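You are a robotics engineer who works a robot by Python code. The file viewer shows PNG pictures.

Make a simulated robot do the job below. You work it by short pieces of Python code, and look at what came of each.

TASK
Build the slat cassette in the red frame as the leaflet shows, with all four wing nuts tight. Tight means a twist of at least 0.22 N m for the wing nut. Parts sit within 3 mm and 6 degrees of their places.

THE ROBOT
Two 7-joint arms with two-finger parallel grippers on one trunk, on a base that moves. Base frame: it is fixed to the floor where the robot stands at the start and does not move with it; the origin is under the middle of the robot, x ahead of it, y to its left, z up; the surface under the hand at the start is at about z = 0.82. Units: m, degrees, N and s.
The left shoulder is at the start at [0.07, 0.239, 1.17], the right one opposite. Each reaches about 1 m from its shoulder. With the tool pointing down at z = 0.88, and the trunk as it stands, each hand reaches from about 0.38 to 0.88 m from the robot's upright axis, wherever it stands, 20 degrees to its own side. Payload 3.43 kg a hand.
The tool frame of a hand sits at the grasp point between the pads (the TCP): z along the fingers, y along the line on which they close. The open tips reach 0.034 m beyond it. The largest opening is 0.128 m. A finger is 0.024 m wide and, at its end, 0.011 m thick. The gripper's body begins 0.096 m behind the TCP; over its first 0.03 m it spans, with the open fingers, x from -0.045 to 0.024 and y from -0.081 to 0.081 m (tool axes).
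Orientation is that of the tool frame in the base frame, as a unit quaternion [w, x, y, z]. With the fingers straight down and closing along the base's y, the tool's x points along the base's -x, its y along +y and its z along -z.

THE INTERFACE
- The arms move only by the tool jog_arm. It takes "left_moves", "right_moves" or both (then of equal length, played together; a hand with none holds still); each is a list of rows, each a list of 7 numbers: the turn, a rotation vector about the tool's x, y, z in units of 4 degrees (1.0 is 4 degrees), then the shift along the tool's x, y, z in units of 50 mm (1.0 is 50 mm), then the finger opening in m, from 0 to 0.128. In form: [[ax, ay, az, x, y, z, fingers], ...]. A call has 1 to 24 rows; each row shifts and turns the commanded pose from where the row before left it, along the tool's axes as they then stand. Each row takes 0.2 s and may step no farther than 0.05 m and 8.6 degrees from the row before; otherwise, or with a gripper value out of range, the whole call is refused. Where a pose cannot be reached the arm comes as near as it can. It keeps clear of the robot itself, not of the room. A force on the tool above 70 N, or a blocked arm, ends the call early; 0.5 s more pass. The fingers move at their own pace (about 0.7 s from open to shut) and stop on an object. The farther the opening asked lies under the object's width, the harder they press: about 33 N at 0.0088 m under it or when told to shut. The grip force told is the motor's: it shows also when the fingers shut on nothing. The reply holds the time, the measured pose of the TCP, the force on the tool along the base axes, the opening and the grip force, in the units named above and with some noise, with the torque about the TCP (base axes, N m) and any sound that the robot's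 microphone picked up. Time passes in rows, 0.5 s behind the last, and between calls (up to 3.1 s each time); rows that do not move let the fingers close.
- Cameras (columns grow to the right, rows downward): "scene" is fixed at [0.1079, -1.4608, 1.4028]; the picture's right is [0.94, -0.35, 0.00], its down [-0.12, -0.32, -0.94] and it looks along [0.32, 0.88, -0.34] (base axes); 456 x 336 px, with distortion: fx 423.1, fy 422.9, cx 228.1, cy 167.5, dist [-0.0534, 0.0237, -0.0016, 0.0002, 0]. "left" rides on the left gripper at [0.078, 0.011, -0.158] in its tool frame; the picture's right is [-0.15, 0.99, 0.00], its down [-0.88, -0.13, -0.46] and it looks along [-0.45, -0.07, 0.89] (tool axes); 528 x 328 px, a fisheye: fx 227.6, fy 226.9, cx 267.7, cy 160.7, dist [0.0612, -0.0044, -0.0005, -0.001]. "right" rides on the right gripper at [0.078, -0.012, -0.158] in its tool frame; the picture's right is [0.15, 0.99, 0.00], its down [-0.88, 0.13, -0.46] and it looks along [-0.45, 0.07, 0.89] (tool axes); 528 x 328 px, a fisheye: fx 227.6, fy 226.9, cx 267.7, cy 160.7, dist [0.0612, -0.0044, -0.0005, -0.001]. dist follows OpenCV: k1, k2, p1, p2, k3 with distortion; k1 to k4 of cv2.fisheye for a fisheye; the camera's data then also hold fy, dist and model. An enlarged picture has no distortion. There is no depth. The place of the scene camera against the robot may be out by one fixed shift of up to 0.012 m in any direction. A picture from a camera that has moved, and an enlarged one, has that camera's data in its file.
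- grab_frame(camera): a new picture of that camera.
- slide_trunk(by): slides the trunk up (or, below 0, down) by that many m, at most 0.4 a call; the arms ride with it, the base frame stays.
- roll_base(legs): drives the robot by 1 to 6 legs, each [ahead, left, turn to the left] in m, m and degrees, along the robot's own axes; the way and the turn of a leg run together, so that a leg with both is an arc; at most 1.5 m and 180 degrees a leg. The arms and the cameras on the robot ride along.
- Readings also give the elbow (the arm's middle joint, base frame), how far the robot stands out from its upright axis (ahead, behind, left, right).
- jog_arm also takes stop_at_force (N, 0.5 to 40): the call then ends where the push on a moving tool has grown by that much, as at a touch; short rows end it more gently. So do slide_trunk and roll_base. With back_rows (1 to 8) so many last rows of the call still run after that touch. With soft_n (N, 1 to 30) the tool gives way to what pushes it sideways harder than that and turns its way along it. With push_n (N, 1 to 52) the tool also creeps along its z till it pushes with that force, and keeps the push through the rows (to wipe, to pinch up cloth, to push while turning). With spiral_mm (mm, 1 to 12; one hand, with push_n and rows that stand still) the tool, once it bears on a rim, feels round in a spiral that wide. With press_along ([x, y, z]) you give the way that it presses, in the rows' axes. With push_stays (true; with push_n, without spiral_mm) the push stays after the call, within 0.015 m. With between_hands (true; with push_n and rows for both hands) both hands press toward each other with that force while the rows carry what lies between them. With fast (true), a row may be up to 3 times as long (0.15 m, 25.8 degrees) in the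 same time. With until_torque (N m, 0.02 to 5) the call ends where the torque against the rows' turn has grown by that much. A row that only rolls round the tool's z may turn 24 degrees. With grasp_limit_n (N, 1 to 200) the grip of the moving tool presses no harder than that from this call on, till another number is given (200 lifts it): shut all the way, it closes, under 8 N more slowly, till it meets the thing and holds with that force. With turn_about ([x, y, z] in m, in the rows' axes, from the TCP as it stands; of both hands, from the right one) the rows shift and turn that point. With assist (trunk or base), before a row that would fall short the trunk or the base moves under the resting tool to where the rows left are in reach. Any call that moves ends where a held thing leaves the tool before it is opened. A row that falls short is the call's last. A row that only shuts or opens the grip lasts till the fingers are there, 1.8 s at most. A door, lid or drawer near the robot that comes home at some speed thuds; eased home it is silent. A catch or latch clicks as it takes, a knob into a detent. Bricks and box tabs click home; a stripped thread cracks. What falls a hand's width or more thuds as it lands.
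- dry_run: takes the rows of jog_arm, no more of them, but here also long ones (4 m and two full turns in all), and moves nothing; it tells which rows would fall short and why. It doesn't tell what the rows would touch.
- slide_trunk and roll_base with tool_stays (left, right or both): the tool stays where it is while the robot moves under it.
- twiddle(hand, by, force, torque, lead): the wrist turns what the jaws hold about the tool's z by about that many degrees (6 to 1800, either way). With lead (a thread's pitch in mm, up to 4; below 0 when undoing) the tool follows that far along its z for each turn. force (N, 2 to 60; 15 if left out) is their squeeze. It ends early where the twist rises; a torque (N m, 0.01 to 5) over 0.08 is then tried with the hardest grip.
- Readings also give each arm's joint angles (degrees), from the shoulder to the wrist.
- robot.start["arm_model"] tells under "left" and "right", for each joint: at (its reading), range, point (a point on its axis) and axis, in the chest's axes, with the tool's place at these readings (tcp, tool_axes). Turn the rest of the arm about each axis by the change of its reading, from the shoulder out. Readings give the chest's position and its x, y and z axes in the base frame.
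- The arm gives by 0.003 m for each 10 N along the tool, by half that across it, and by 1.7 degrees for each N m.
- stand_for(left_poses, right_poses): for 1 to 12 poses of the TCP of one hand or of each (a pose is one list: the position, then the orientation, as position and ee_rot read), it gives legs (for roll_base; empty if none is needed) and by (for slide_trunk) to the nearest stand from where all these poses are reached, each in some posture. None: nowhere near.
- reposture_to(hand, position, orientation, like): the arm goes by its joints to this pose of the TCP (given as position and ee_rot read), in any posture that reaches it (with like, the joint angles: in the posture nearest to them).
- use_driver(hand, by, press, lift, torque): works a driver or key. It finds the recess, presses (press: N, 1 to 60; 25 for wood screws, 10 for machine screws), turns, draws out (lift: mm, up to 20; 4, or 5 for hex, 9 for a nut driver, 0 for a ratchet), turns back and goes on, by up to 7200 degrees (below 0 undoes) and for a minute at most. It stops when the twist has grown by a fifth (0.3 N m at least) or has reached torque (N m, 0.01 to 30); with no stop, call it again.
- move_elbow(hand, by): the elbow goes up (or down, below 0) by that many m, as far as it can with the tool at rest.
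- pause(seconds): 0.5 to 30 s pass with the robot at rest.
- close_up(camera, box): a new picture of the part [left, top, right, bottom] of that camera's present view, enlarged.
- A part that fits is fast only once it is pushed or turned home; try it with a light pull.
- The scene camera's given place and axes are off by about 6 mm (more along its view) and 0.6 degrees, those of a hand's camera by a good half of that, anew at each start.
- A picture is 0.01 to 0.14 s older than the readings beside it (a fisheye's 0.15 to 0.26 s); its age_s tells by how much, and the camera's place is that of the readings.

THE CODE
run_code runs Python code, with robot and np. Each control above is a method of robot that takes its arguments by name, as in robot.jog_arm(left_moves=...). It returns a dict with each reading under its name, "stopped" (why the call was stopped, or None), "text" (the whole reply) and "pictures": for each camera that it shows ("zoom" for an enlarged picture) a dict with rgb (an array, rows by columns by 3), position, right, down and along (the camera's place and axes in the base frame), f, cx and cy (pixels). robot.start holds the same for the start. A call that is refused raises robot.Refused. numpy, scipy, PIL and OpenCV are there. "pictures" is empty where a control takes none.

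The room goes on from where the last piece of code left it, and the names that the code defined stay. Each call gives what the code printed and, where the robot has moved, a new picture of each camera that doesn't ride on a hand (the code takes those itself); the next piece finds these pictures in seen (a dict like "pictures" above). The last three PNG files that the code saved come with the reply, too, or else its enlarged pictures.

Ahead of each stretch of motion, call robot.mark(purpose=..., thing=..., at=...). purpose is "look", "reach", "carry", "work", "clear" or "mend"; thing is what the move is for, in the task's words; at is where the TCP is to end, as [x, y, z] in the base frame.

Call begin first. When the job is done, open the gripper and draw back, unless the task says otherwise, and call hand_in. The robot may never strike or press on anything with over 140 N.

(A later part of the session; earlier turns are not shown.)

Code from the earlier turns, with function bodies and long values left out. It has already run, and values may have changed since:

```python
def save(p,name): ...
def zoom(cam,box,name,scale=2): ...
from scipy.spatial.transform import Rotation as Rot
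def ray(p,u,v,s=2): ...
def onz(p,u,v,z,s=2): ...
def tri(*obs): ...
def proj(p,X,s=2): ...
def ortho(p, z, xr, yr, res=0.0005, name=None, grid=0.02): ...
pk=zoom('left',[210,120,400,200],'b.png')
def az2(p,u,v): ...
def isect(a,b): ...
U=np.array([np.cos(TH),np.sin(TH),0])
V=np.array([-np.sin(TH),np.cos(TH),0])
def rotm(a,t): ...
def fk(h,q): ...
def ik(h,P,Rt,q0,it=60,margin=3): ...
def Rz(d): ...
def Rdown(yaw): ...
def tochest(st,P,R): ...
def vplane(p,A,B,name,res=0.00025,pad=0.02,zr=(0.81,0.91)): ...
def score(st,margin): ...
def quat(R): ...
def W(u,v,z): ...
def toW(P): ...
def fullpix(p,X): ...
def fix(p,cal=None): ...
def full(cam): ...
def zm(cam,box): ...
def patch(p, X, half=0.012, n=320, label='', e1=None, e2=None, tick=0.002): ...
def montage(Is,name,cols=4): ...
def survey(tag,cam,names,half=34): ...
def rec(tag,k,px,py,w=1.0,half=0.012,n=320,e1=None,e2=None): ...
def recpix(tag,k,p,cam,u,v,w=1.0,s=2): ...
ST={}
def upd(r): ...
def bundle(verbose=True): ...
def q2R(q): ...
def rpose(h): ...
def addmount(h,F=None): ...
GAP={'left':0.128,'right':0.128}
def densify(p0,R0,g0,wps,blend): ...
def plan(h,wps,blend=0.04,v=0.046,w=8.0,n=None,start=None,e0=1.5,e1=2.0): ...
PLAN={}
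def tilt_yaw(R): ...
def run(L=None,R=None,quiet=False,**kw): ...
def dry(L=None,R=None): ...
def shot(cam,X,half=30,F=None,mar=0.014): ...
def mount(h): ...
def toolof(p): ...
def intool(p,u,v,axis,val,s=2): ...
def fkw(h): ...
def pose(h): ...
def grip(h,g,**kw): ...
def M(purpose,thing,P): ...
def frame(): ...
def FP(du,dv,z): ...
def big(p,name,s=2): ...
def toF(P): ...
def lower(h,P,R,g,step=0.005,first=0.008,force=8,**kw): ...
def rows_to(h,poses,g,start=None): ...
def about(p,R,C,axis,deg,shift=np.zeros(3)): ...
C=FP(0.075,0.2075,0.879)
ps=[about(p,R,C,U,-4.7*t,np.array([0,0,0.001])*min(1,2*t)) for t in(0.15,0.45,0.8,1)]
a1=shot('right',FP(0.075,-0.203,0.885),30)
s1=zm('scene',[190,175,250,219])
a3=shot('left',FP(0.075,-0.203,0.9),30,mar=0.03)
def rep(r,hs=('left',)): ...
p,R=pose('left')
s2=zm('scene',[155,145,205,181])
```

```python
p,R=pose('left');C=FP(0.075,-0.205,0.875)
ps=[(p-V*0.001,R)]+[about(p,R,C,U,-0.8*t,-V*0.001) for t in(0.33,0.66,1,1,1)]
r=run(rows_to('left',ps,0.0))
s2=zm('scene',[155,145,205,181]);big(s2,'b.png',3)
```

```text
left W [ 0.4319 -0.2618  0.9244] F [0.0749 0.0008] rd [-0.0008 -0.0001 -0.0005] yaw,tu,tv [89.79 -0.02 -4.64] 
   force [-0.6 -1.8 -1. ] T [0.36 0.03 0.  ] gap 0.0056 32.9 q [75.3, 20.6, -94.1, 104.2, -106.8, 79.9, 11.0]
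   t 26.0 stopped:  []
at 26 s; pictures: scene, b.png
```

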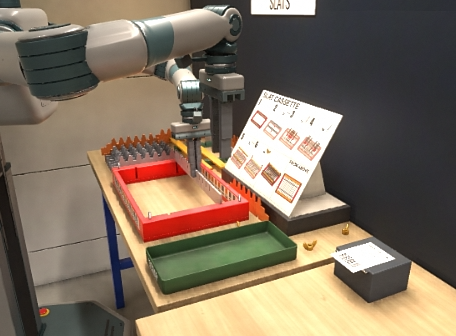

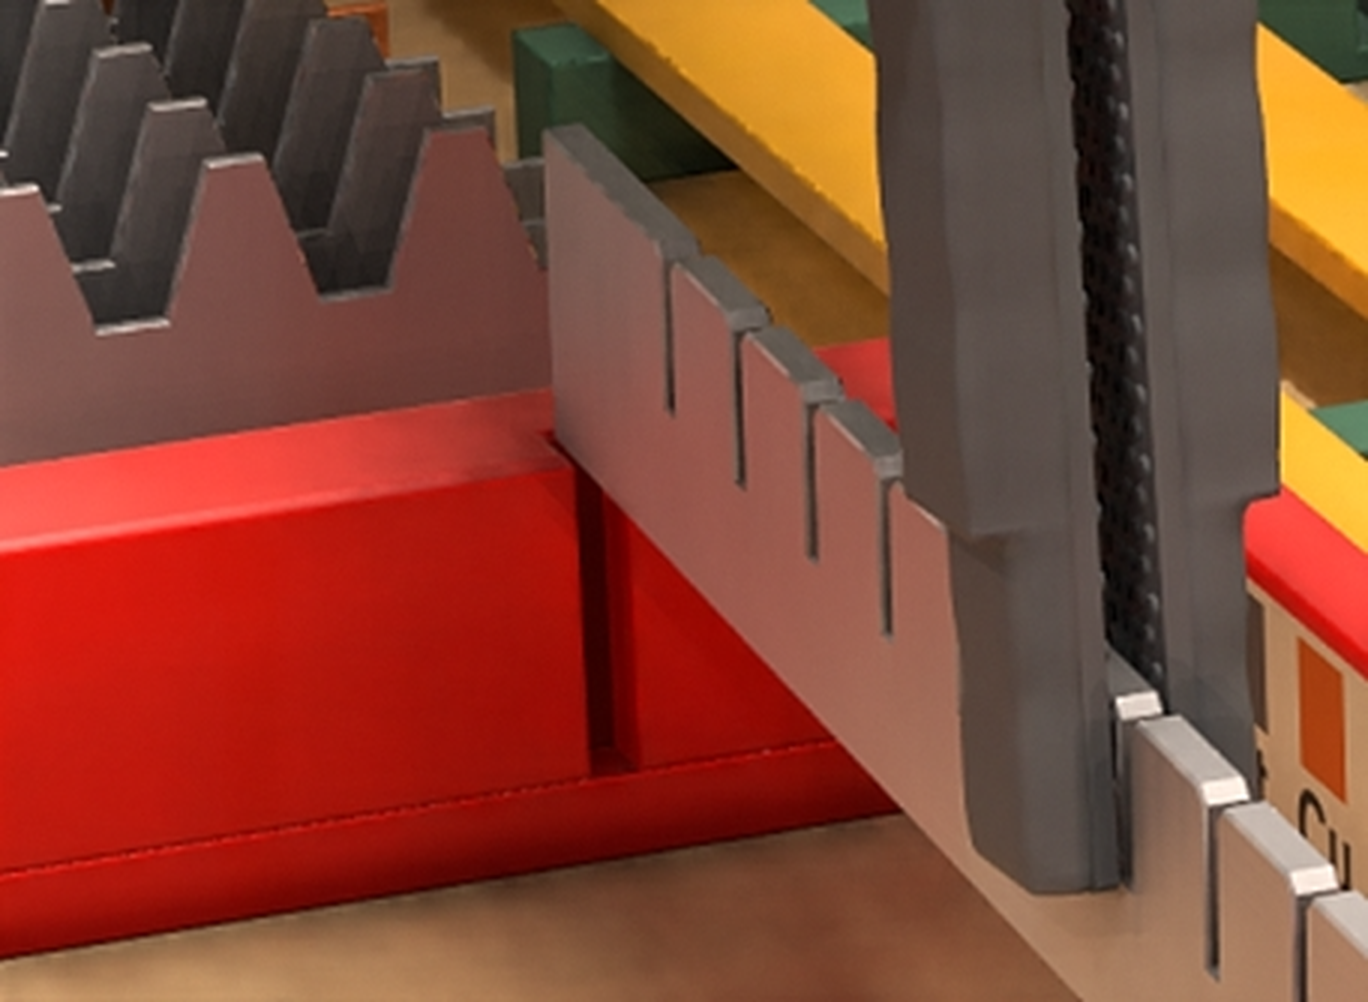

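```python
p,R=pose('left')
r=run(rows_to('left',[(p-V*0.0005*min(i,4),R) for i in range(1,8)],0.0))
s2=zm('scene',[155,145,205,181]);big(s2,'b.png',3)
a1=shot('right',FP(0.075,-0.203,0.885),16);big(a1,'a.png')
```

```text
left W [ 0.4311 -0.2627  0.9228] F [ 0.0741 -0.0001] rd [0.0002 0.001  0.0008] yaw,tu,tv [89.95 -0.09 -5.19] 
   force [ 0.6  1.6 -1.6] T [ 0.15 -0.02  0.  ] gap 0.0056 33.3 q [75.0, 20.7, -93.9, 104.2, -106.9, 79.5, 10.9]
   t 27.5 stopped:  []
at 28 s; pictures: scene, b.png, a.png
```

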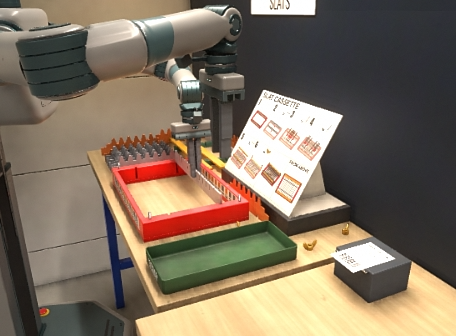

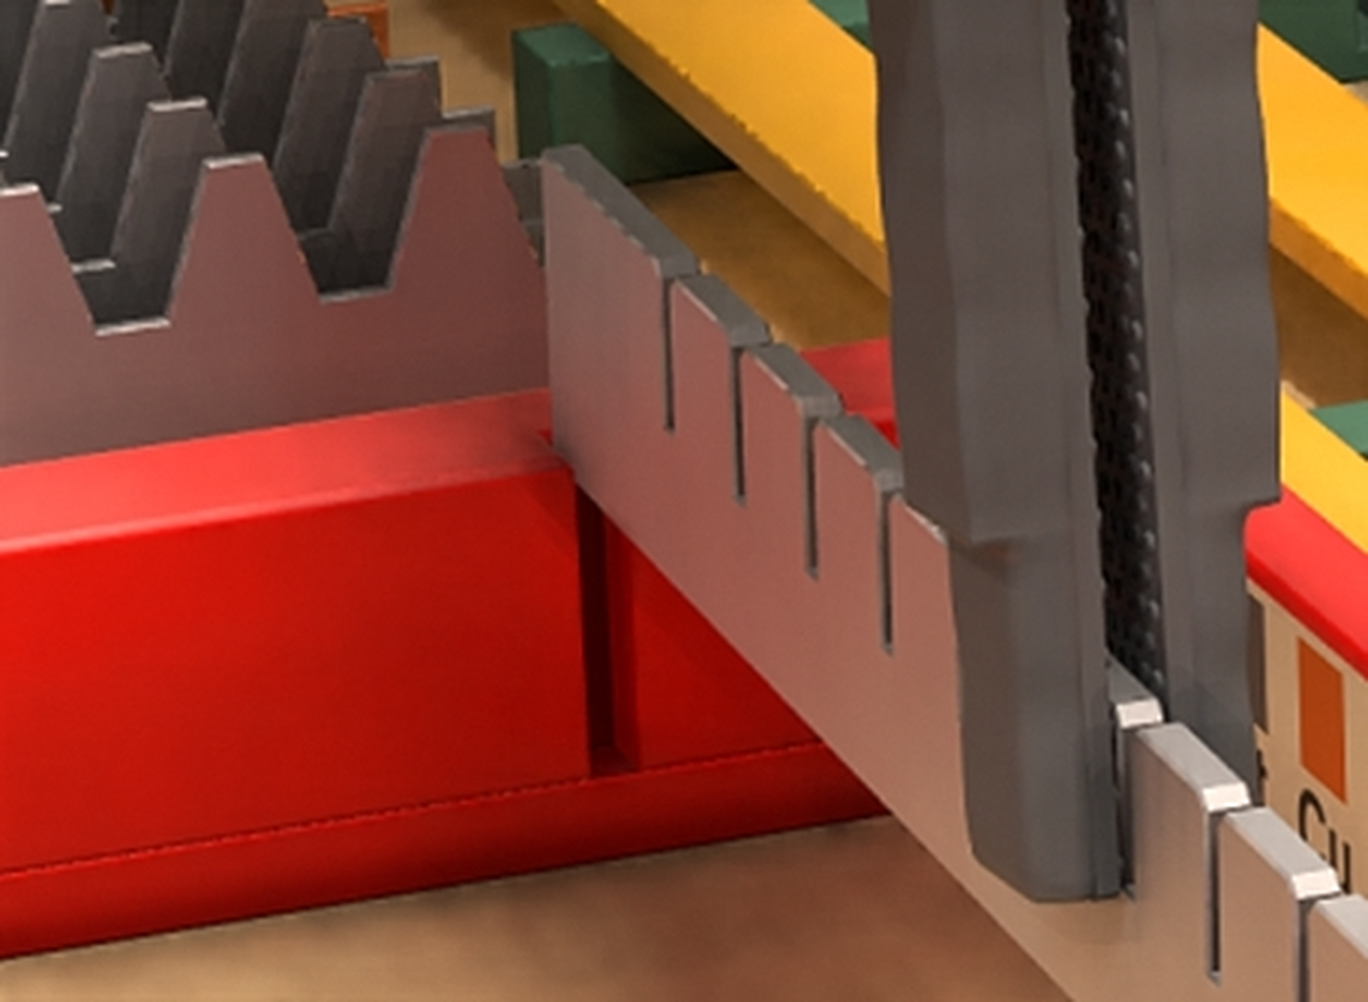

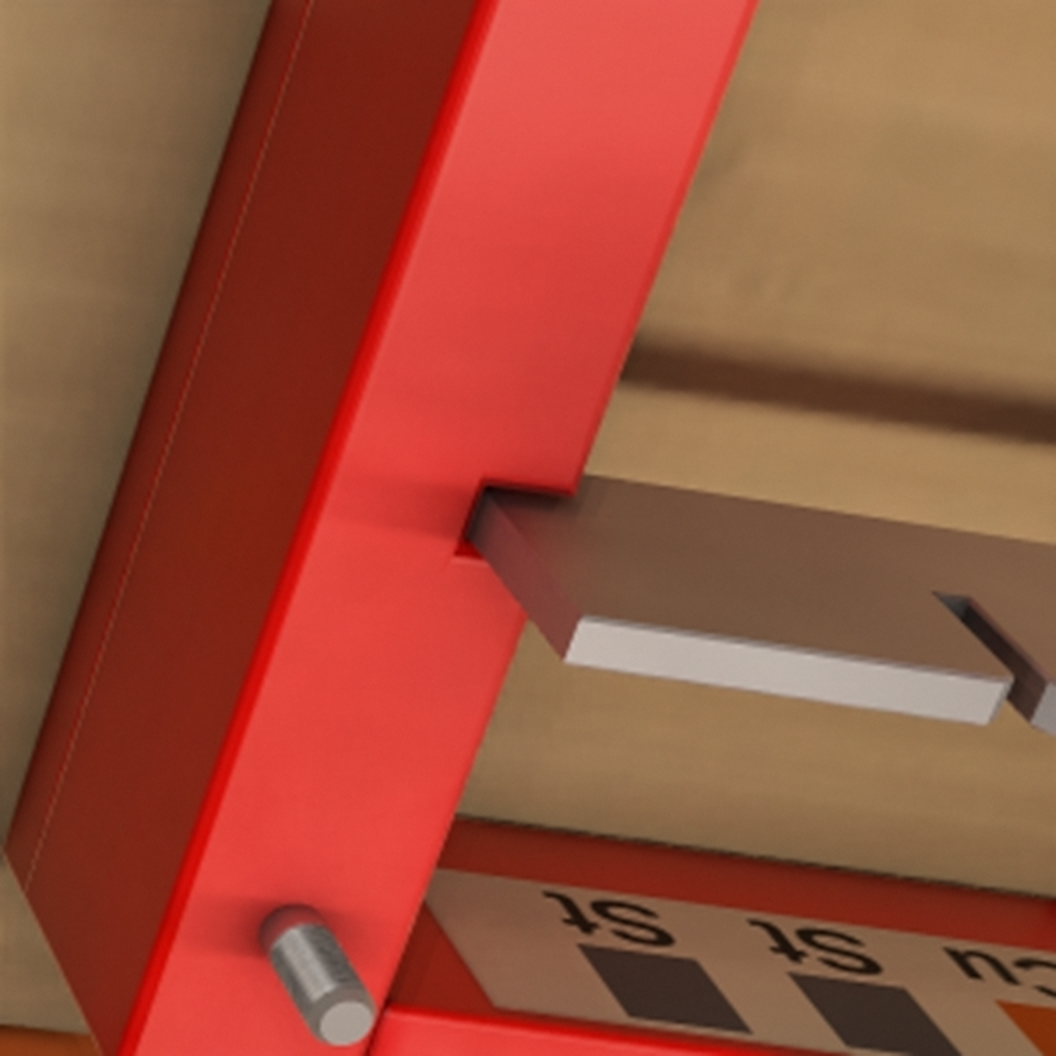

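```python
M('carry','first comb',FP(0.075,0,0.886))
p,R=pose('left');C=FP(0.075,-0.205,0.875)
p1,R1=about(p,R,C,U,-0.7,V*0.0002)
ps=[(p1,R1)]+[(p1-np.array([0,0,p1[2]-0.882])*i/9,R1) for i in range(1,10)]
r=run(rows_to('left',ps,0.0),stop_at_force=12)
s2=zm('scene',[140,150,250,230]);big(s2,'b.png',3)
```

```text
left W [ 0.4311 -0.2626  0.8866] F [ 0.0741 -0.0001] rd [-0.0003  0.0003 -0.0007] yaw,tu,tv [89.87 -0.26 -6.14] 
   force [0.4 5.3 3.9] T [ 0.15  0.01 -0.06] gap 0.0056 33.3 q [71.7, 20.7, -95.2, 102.0, -110.4, 76.3, 9.5]
   t 30.0 stopped:  []
at 30 s; pictures: scene, b.png
```

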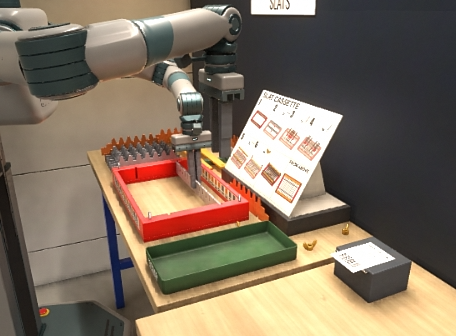

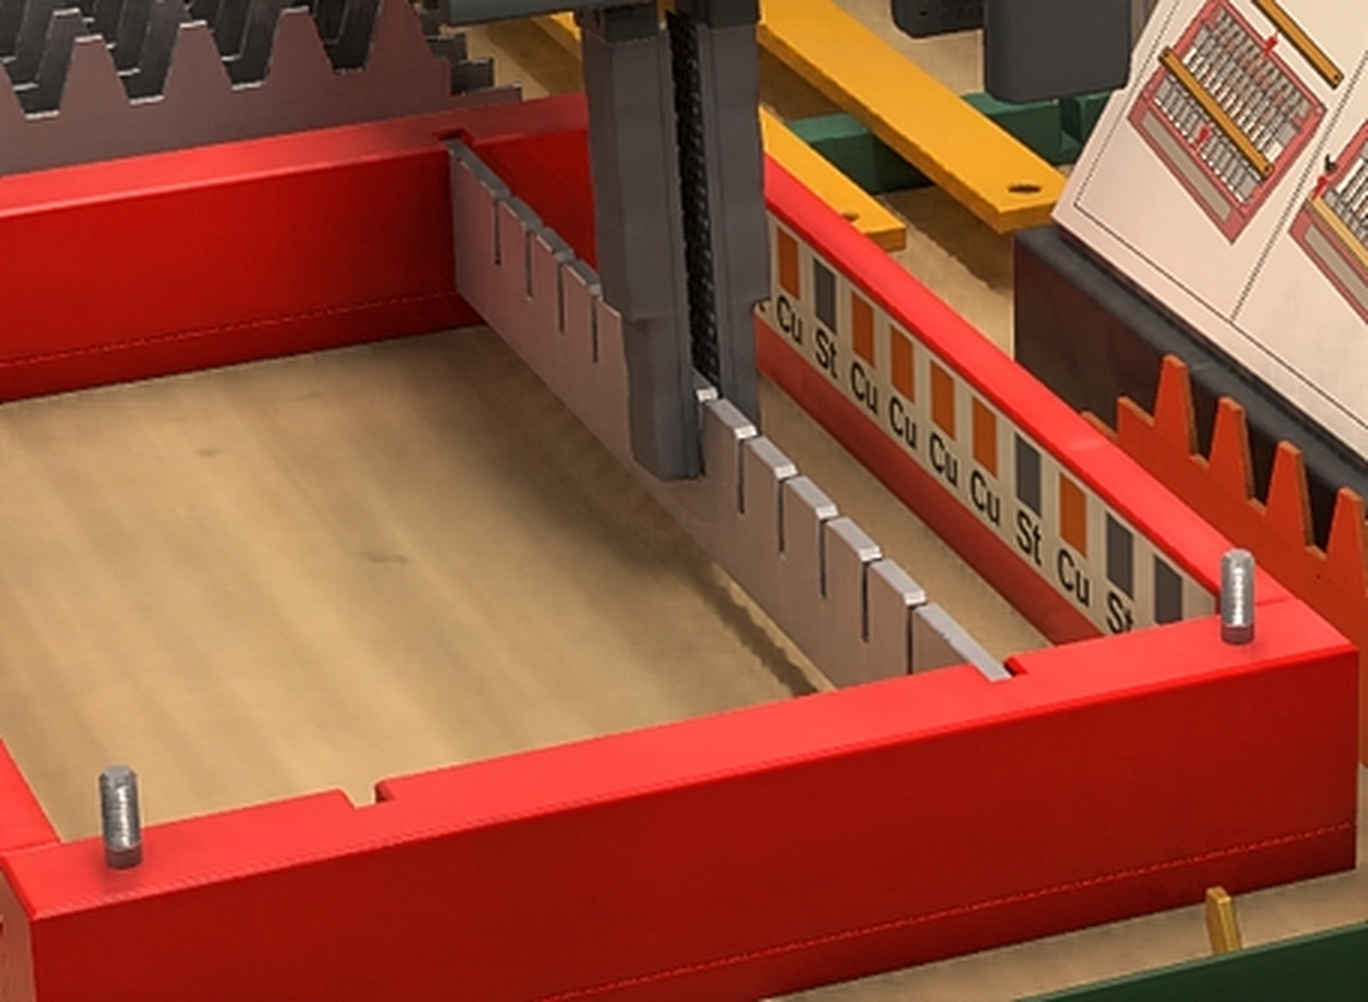

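```python
p,R=pose('left')
M('clear','first comb',p+[0,0,0.07])
r=grip('left',0.02,quiet=True)
p,R=pose('left')
P=W(0.6916,0.106,0.867);Rg=Rdown(89.86)
M('reach','second comb',P)
rows=plan('left',[(p+[0,0,0.085],Rdown(89.86),0.02),(P+[0,0,0.115],Rg,0.02),(P,Rg,0.02)],blend=[(0.04,0.06),(0.08,0.04)])
print(len(rows));r=run(rows)
L4=addmount('left');save(L4,'l.png')
zl=zm('left',[205,40,325,160]);big(zl,'a.png')
zA=zm('left',[130,20,270,230]);big(zA,'b.png')
```

```text
16
left W [0.6917 0.1071 0.8636] F [0.3337 0.3703] rd [-0.0004  0.0001 -0.0006] yaw,tu,tv [89.82  0.13 -0.26] 
   force [0.1 0.1 0.8] T [ 0.01  0.04 -0.02] gap 0.0199 0.1 q [72.0, 46.2, -91.6, 66.9, -95.9, 71.4, -52.1]
   t 35.8 stopped:  []
at 36 s; pictures: scene, l.png, a.png, b.png
```

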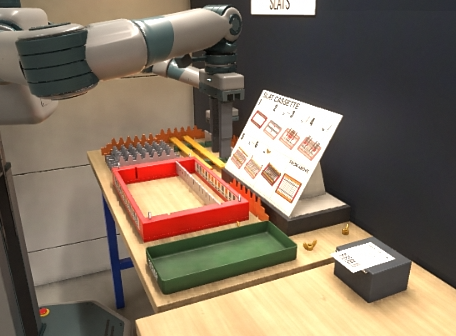

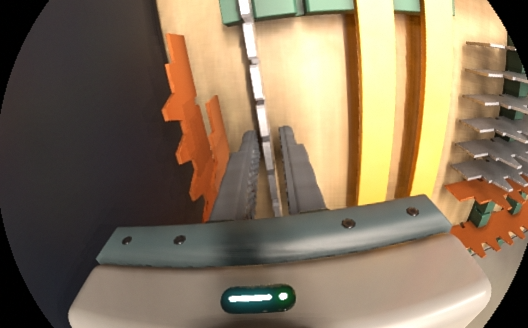

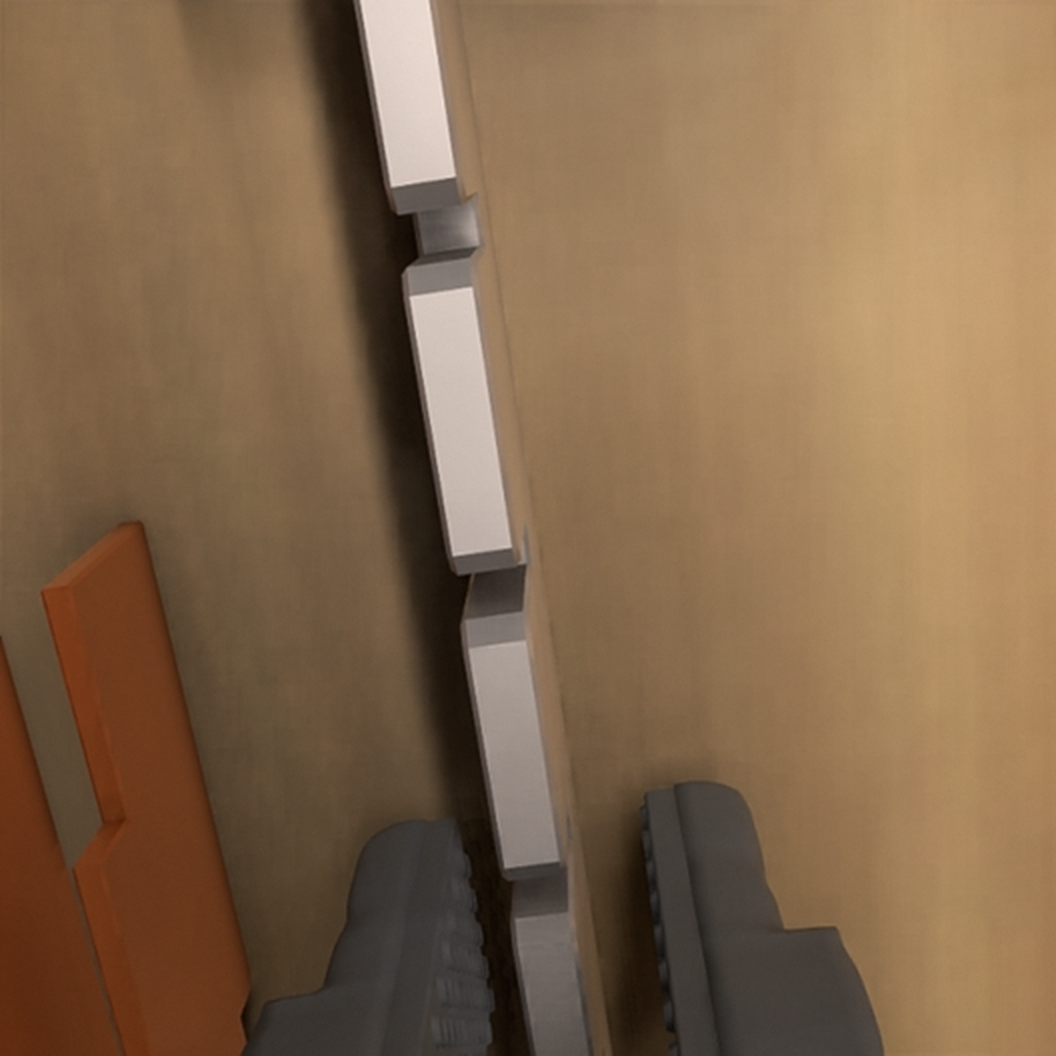

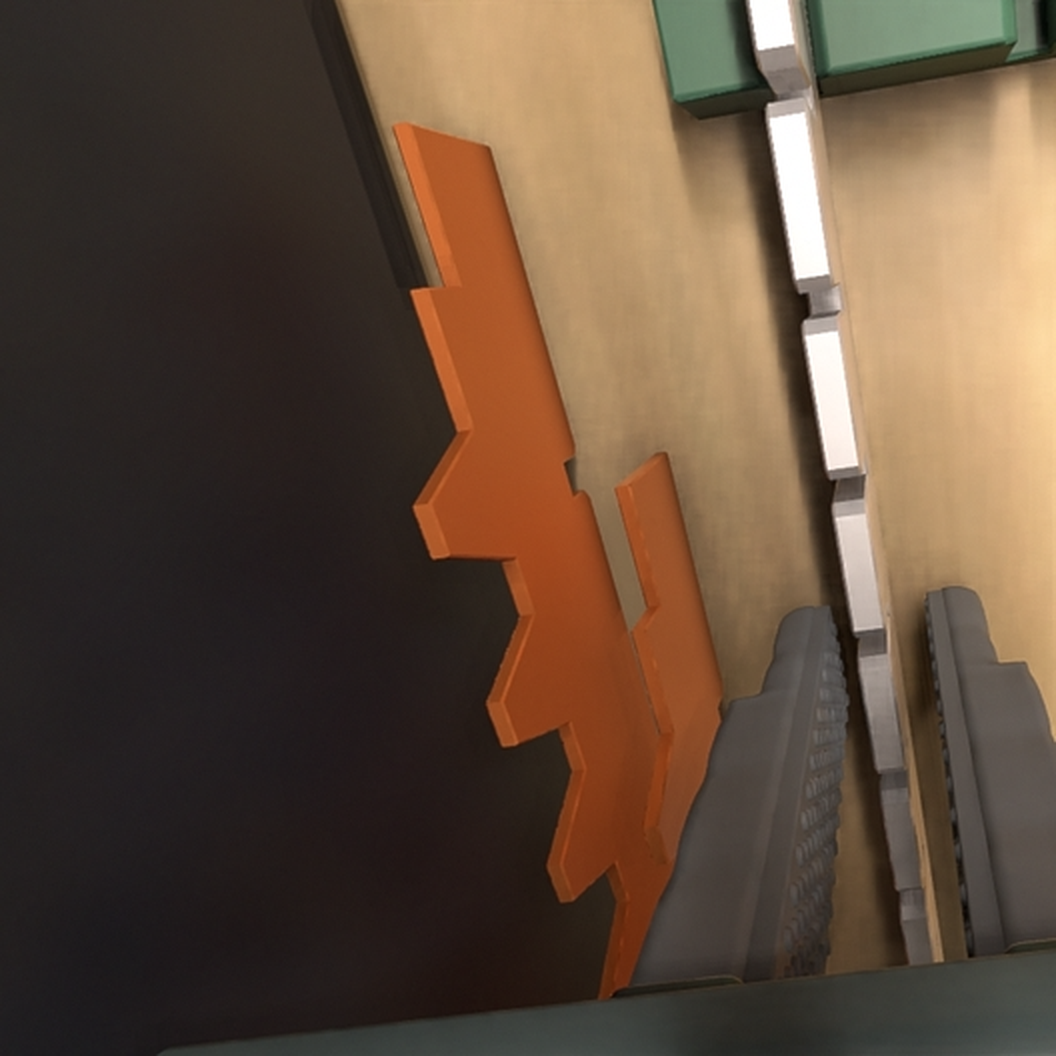

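```python
for uv in [(424,184),(441,291),(482,552),(497,644),(530,866)]:print(intool(zl,*uv,2,-0.0069))
for n,uv,z in [('B base',(489,147),0.821),('B shoulder',(402,125),0.855),('B tooth1',(431,532),0.890),('B tooth2',(502,723),0.890),('B tooth3',(560,880),0.890),('A base',(667,455),0.821),('A shoulder',(623,487),0.855),('A base2',(722,705),0.821),('edge',(338,0),0.821),('edge',(425,280),0.821)]:
    print(n,toW(onz(fix(zA),*uv,z)))
print('B tooth1',toW(tri((fix(zA),431,532),(fix(pk),152,597))[0]),'B sh',toW(tri((fix(zA),402,125),(fix(pk),31,576))[0]),'A sh',toW(tri((fix(zA),623,487),(fix(pk),160,509))[0]))
CMD={h:pose(h) for h in('left','right')}
def integ(h,rows):
    p,R=CMD[h]
    for k in rows:
        p=p+R@np.array(k[3:6])*0.05;R=R@Rot.from_rotvec(np.radians(4*np.array(k[:3]))).as_matrix()
    return p,R
def meas(h):
    p,R=pose(h);p2,R2=rpose(h);return (p+p2)/2,R@Rot.from_rotvec(0.3*Rot.from_matrix(R.T@R2).as_rotvec()).as_matrix()
def sync(h,g=0.5):
    p,R=CMD[h];pm,Rm=meas(h);CMD[h]=(p+g*(pm-p),R@Rot.from_rotvec(g*Rot.from_matrix(R.T@Rm).as_rotvec()).as_matrix())
import re
def run(L=None,R=None,quiet=False,**kw):
    n=len(L or R);hs=[h for h,x in(('left',L),('right',R)) if x]
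    for i in range(0,n,24):
        a={h+'_moves':x[i:i+24] for h,x in(('left',L),('right',R)) if x}
        r=upd(robot.jog_arm(**a,**kw))
        for h in hs:
            rows=a[h+'_moves'];m=re.search(r'row (\d+)',r['stopped'] or '')
            if m:
                k=int(m.group(1));p0,R0=integ(h,rows[:k-1]);p1,R1=integ(h,rows[:k]);d=p1-p0
                if np.linalg.norm(d)>1e-6:
                    d/=np.linalg.norm(d);p1=p0+d*((meas(h)[0]-p0)@d)
                CMD[h]=(p1,R1);GAP[h]=rows[k-1][6]
            else: CMD[h]=integ(h,rows);GAP[h]=rows[-1][6]
        if r['stopped']:break
    if not quiet:rep(r,hs)
    return r
def rep(r,hs=('left',)):
    for h in hs:
        p,R=pose(h);pc_,Rc=CMD[h]
        print(h,'cmdW',toW(pc_),'cmdF',toF(pc_)[:2],tilt_yaw(Rc).round(2),'| cam-cmd',(toW(p-pc_)*1000).round(1),'rd-cmd',(toW(np.array(r[h+'_position'])-pc_)*1000).round(1),'ang',(tilt_yaw(R)-tilt_yaw(Rc)).round(2),'\n   force',toW(r[h+'_force']).round(1),'T',toW(r[h+'_wrist_torque']).round(2),'gap',r[h+'_finger_gap'],r[h+'_grip_force'],'q',r[h+'_joint angles'])
    ex=[l for l in r['text'].split('\n') if not l.startswith(('left_','right_','time','trunk tr','robot x','stands','chest','left joints','right joints')) and l!=r['stopped']]
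    print('   t',r['time'],'stopped:',(r['stopped'] or '')[:90],ex)
_plan=plan
def plan(h,wps,**kw): kw.setdefault('start',CMD[h]);return _plan(h,wps,**kw)
_rows_to=rows_to
def rows_to(h,poses,g): return _rows_to(h,poses,g,start=CMD[h])
```

```text
[ 0.0764 -0.001  -0.0069]
[ 0.0689 -0.001  -0.0069]
[ 0.0487 -0.001  -0.0069]
[ 0.041  -0.001  -0.0069]
[ 0.0207 -0.0012 -0.0069]
B base [0.7513 0.0009 0.821 ]
B shoulder [0.7517 0.0011 0.855 ]
B tooth1 [0.7517 0.0552 0.89  ]
B tooth2 [0.7516 0.0865 0.89  ]
B tooth3 [0.7516 0.1175 0.89  ]
A base [0.7325 0.0598 0.821 ]
A shoulder [0.7331 0.0591 0.855 ]
A base2 [0.7339 0.1188 0.821 ]
edge [ 0.7701 -0.0239  0.821 ]
edge [0.7711 0.0204 0.821 ]
B tooth1 [0.753  0.0558 0.8867] B sh [ 0.7549 -0.0005  0.8462] A sh [0.7344 0.0598 0.8508]
at 36 s; pictures: none, as the robot has not moved
```

```python
r=grip('left',0.0)
sync('left',0.5)
P0,R0_=CMD['left'];Rg=Rdown(89.86);Rt=rotm(U,np.radians(1.2))@Rg
Pd=FP(-0.0757,0.0024,0.926)
M('carry','second comb',FP(-0.0757,0.0024,0.871))
rows=plan('left',[(P0+[0,0,0.115],R0_,0),(W(0.44,0.03,0.98),Rg,0),(Pd+[0,0,0.05],Rt,0),(Pd,Rt,0)],blend=[(0.04,0.05),0.12,(0.08,0.03)],v=0.042,e0=3)
print(np.array([toW(p) for p,R in PLAN['left']]).round(3))
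d=dry(rows)
if 'every row' in d['text']:
    r=run(rows)
    a1=shot('right',FP(-0.075,-0.203,0.885),16);big(a1,'a.png')
    s2=zm('scene',[118,150,178,194]);big(s2,'b.png',3)
    s1=zm('scene',[130,190,190,234]);big(s1,'c.png',3)
```

```text
left cmdW [0.6916 0.1071 0.8636] cmdF [0.3337 0.3704] [89.84  0.11 -0.26] | cam-cmd [ 0.3 -0.1 -0.1] rd-cmd [-0.  -0.  -0.6] ang [-0.05 -0.03 -0.  ] 
   force [ 0.3 -0.1  0.1] T [-0.01 -0.02 -0.01] gap 0.0057 32.9 q [72.1, 46.1, -91.6, 66.8, -95.8, 71.4, -52.2]
   t 36.4 stopped:  []
[[ 0.692  0.107  0.871]
 [ 0.692  0.107  0.892]
 [ 0.692  0.107  0.926]
 [ 0.683  0.105  0.965]
 [ 0.648  0.094  0.979]
 [ 0.609  0.082  0.979]
 [ 0.571  0.07   0.979]
 [ 0.532  0.057  0.979]
 [ 0.495  0.04   0.98 ]
 [ 0.461  0.018  0.979]
 [ 0.431 -0.009  0.979]
 [ 0.405 -0.04   0.979]
 [ 0.383 -0.074  0.979]
 [ 0.364 -0.109  0.978]
 [ 0.344 -0.145  0.978]
 [ 0.325 -0.181  0.977]
 [ 0.305 -0.216  0.975]
 [ 0.287 -0.25   0.964]
 [ 0.281 -0.26   0.937]
 [ 0.281 -0.26   0.926]]
20 rows; every row is in reach
left cmdW [ 0.2813 -0.2598  0.926 ] cmdF [-0.0757  0.0024] [89.86  0.    1.2 ] | cam-cmd [ 0.1 -2.9 -0.7] rd-cmd [ 0.6 -2.6 -1.3] ang [-0.01 -0.37  0.27] 
   force [-0.5  0.1 -2.4] T [-0.01 -0.04 -0.02] gap 0.0057 32.6 q [72.5, 11.4, -96.9, 119.3, -109.2, 90.5, 35.2]
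   t 41.9 stopped:  []
at 42 s; pictures: scene, a.png, b.png, c.png
```

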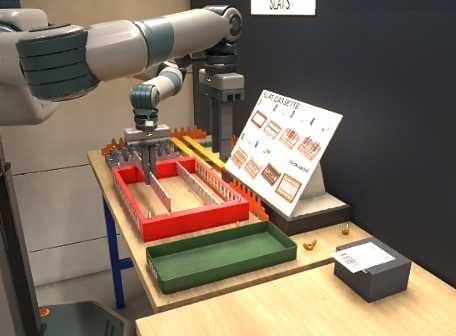

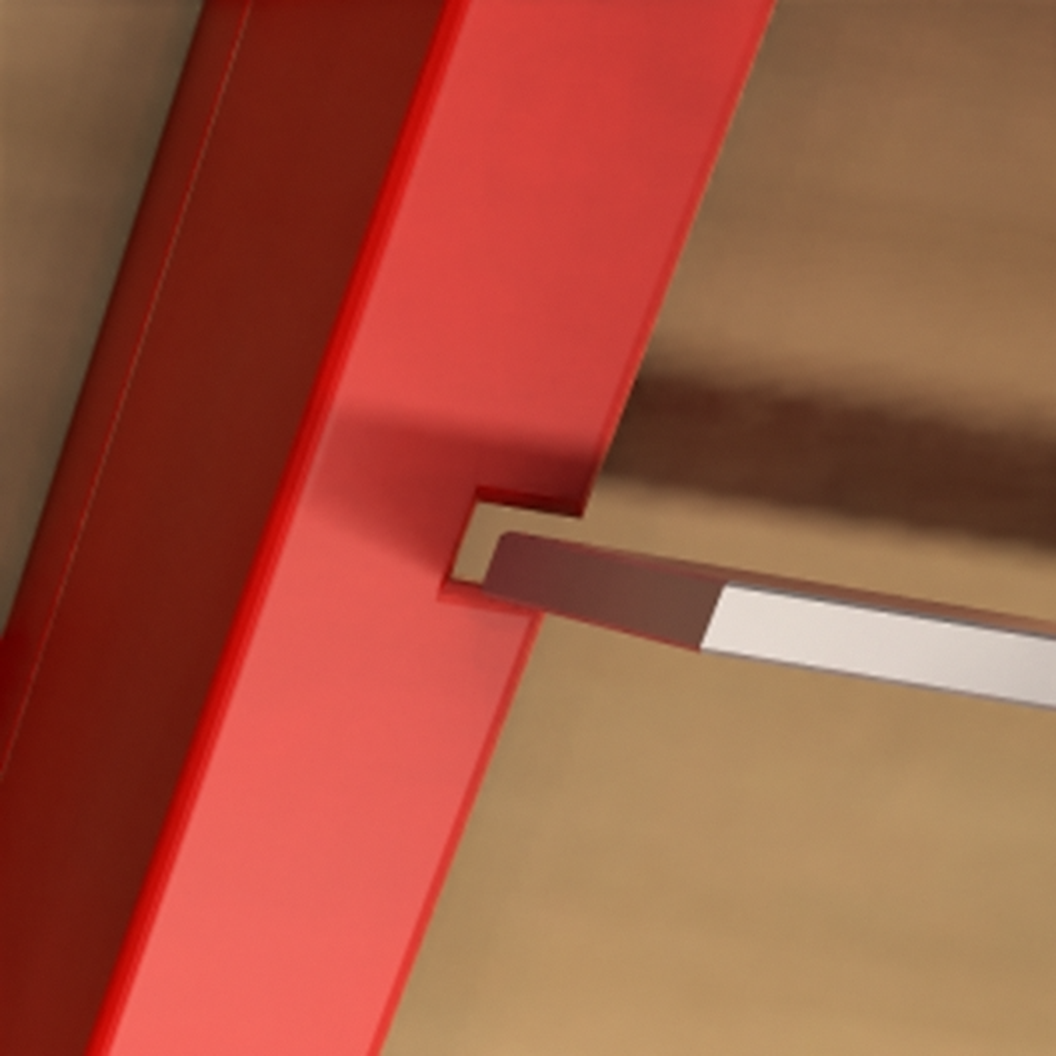

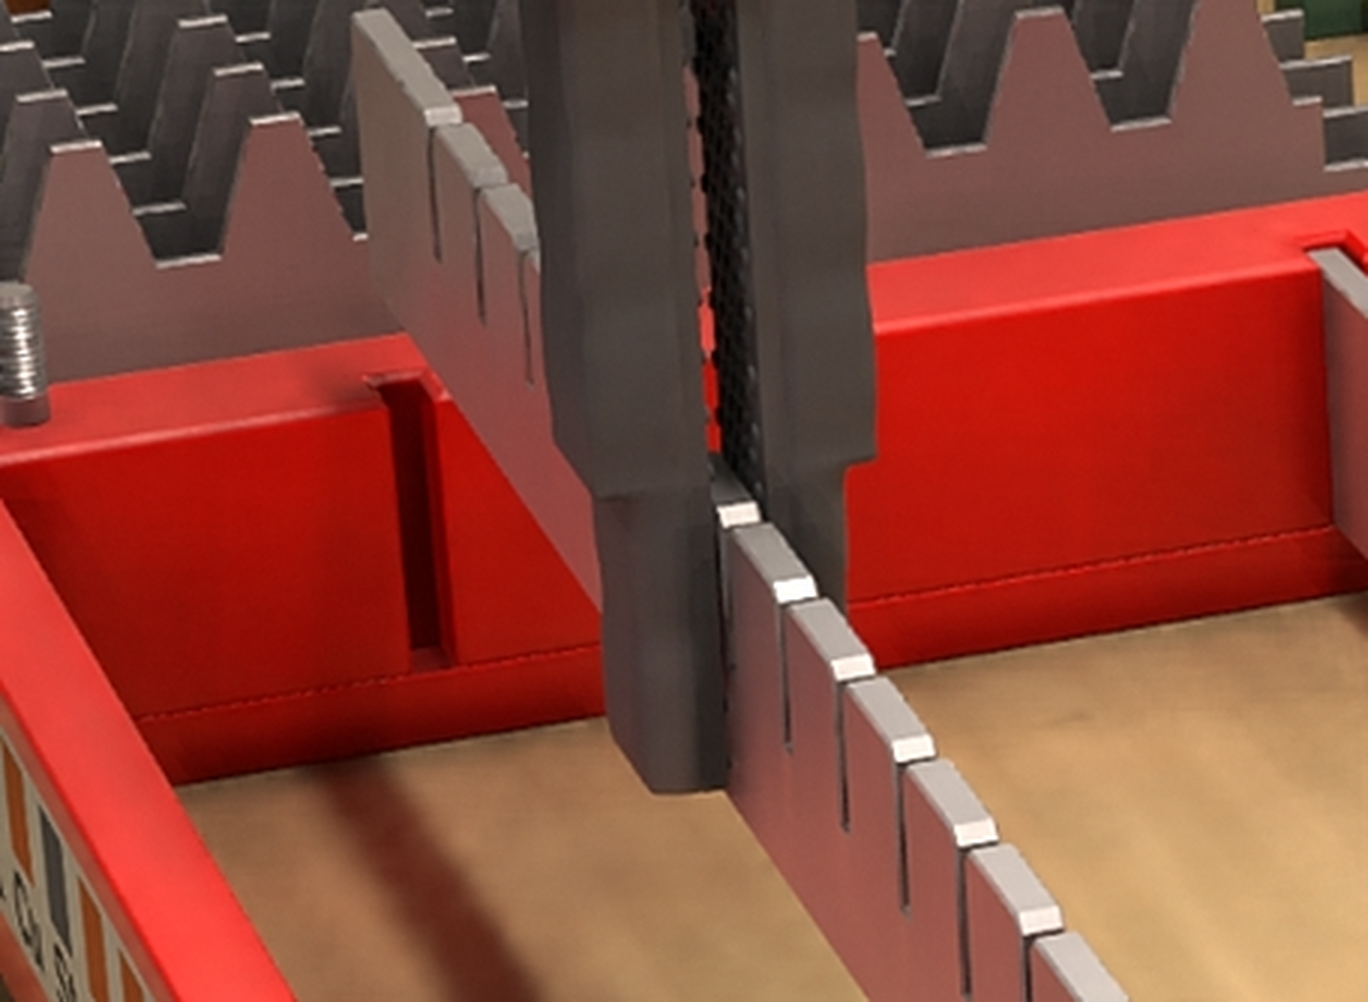

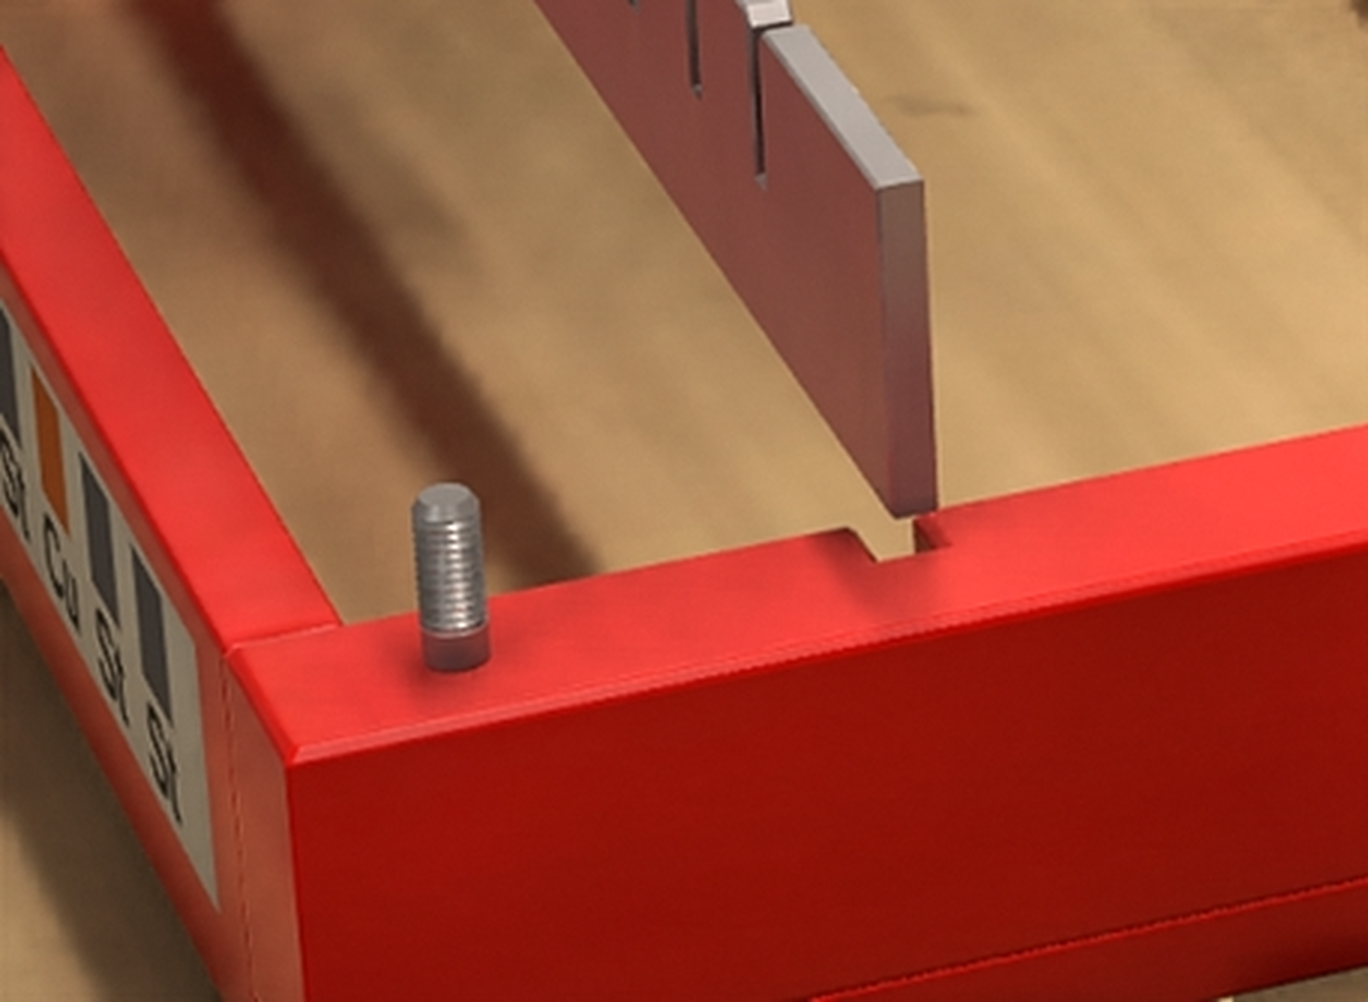

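```python
B,e=tri((fix(a1),493,562),(fix(s1),916,514,3));T,e2=tri((fix(a1),713,617),(fix(s1),899,186,3));S,e3=tri((fix(a1),457,543),(fix(s1),910,555,3))
print('bottom',toF(B),e,'top',toF(T),e2,'slot',toF(S),e3)
def onv(p,u,v,dv,s):
    o,d=ray(fix(p),u,v,s);t=((FP(0,dv,0)-o)@V)/(d@V);return toF(o+t*d)
print('left top',onv(s2,368,12,0.204,3),'left bottom near face',onv(s2,370,290,0.2045,3),'left slot',onv(s2,394,374,0.2067,3))
```

```text
bottom [-0.074  -0.2056  0.8841] [0.0001, 0.0001] top [-0.0738 -0.2067  0.9272] [0.0001, 0.0001] slot [-0.0753 -0.2074  0.8797] [0.0002, 0.0002]
left top [-0.0748  0.2038  0.9387] left bottom near face [-0.0781  0.2043  0.8939] left slot [-0.0751  0.2065  0.8788]
at 42 s; pictures: none, as the robot has not moved
```

```python
p,R=CMD['left'];R1=Rz(-0.18)@R;p1=p-U*0.00065+V*0.0002
ps=[(p1-[0,0,0.002],R1),(p1-[0,0,0.005],R1),(p1-[0,0,0.008],R1),(p1-[0,0,0.011],R1)]
C=p1-[0,0,0.011+0.038]-V*0.207
ps+=[about(ps[-1][0],R1,C,U,-1.3*t) for t in(0.33,0.66,1,1,1)]
r=run(rows_to('left',ps,0.0))
s2=zm('scene',[118,150,200,234]);big(s2,'b.png',3)
```

```text
left cmdW [ 0.2807 -0.2588  0.9103] cmdF [-0.0764  0.0034] [89.68  0.   -0.1 ] | cam-cmd [ 0.7 -2.9 -0.9] rd-cmd [-0.2 -2.3 -1.4] ang [ 0.06 -0.02  0.52] 
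   force [ 0.3 -2.5 -2.1] T [-0.01  0.02 -0.04] gap 0.0057 33.3 q [71.1, 11.9, -98.1, 119.3, -112.0, 89.2, 34.9]
   t 43.8 stopped:  []
at 44 s; pictures: scene, b.png
```

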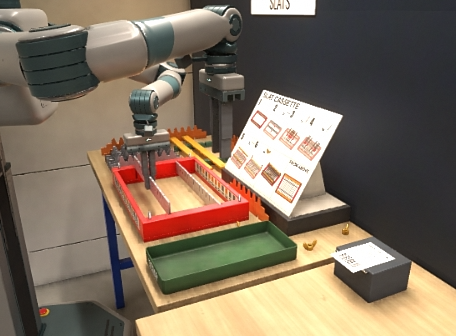

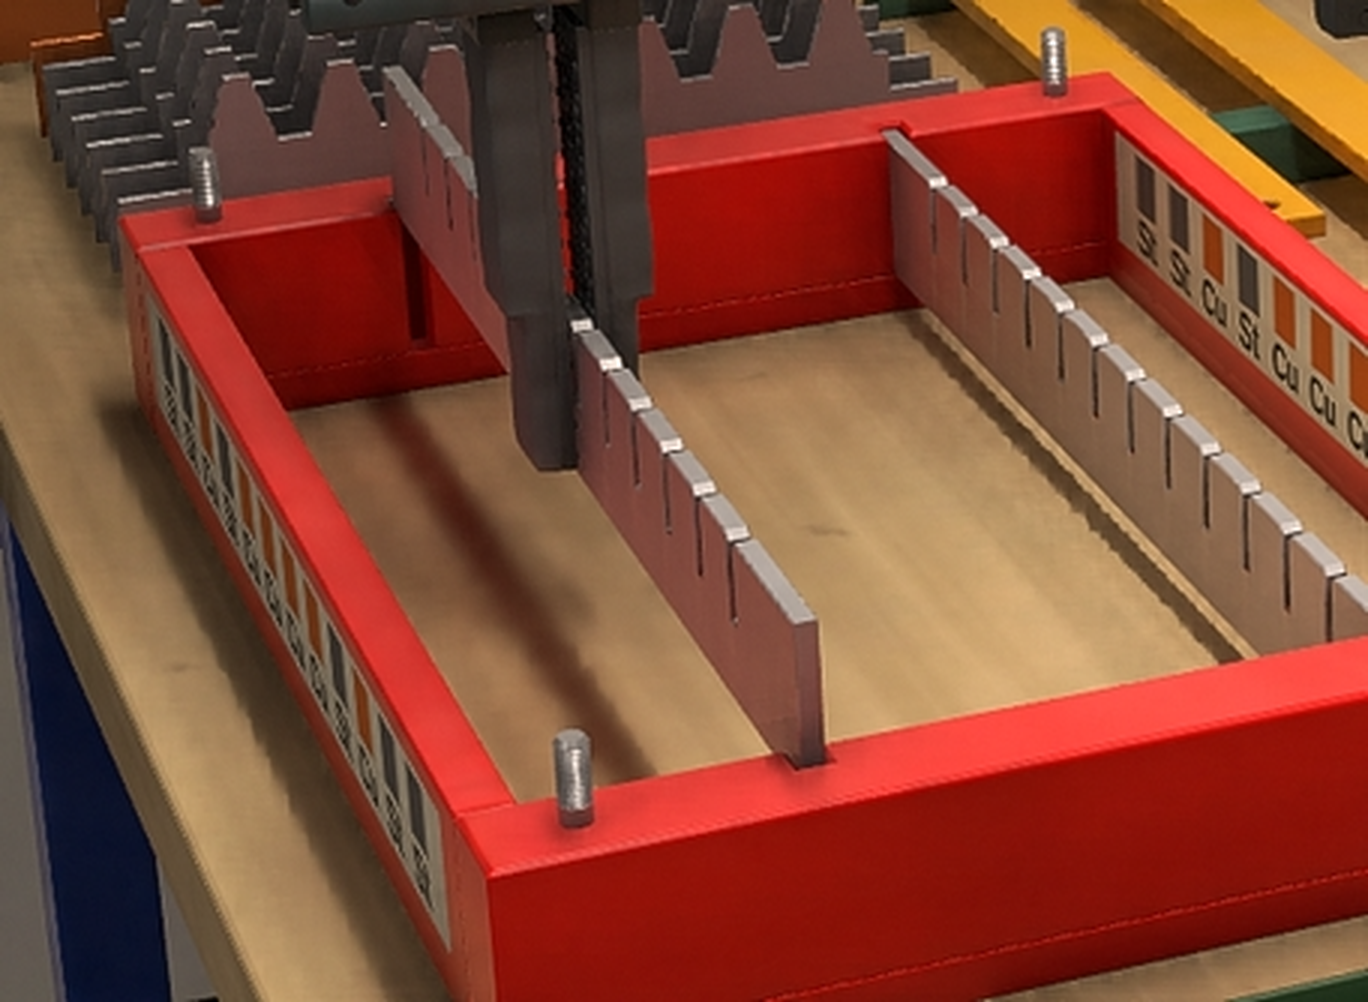

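```python
p,R=CMD['left'];p1=p-V*0.0005
ps=[(p1-np.array([0,0,p1[2]-0.867])*i/9,R) for i in range(1,10)]
r=run(rows_to('left',ps,0.0),stop_at_force=12)
s2=zm('scene',[118,150,200,234]);big(s2,'b.png',3)
```

```text
left cmdW [ 0.2807 -0.2593  0.867 ] cmdF [-0.0764  0.0029] [89.68  0.   -0.1 ] | cam-cmd [ 0.1 -2.6  2.3] rd-cmd [-0.5 -3.3  1.5] ang [ 0.18 -0.08 -0.26] 
   force [-0.   1.1  4.3] T [-0.11 -0.01 -0.02] gap 0.0059 33.0 q [67.7, 12.3, -100.7, 116.4, -116.7, 86.4, 33.1]
   t 46.0 stopped:  []
at 46 s; pictures: scene, b.png
```

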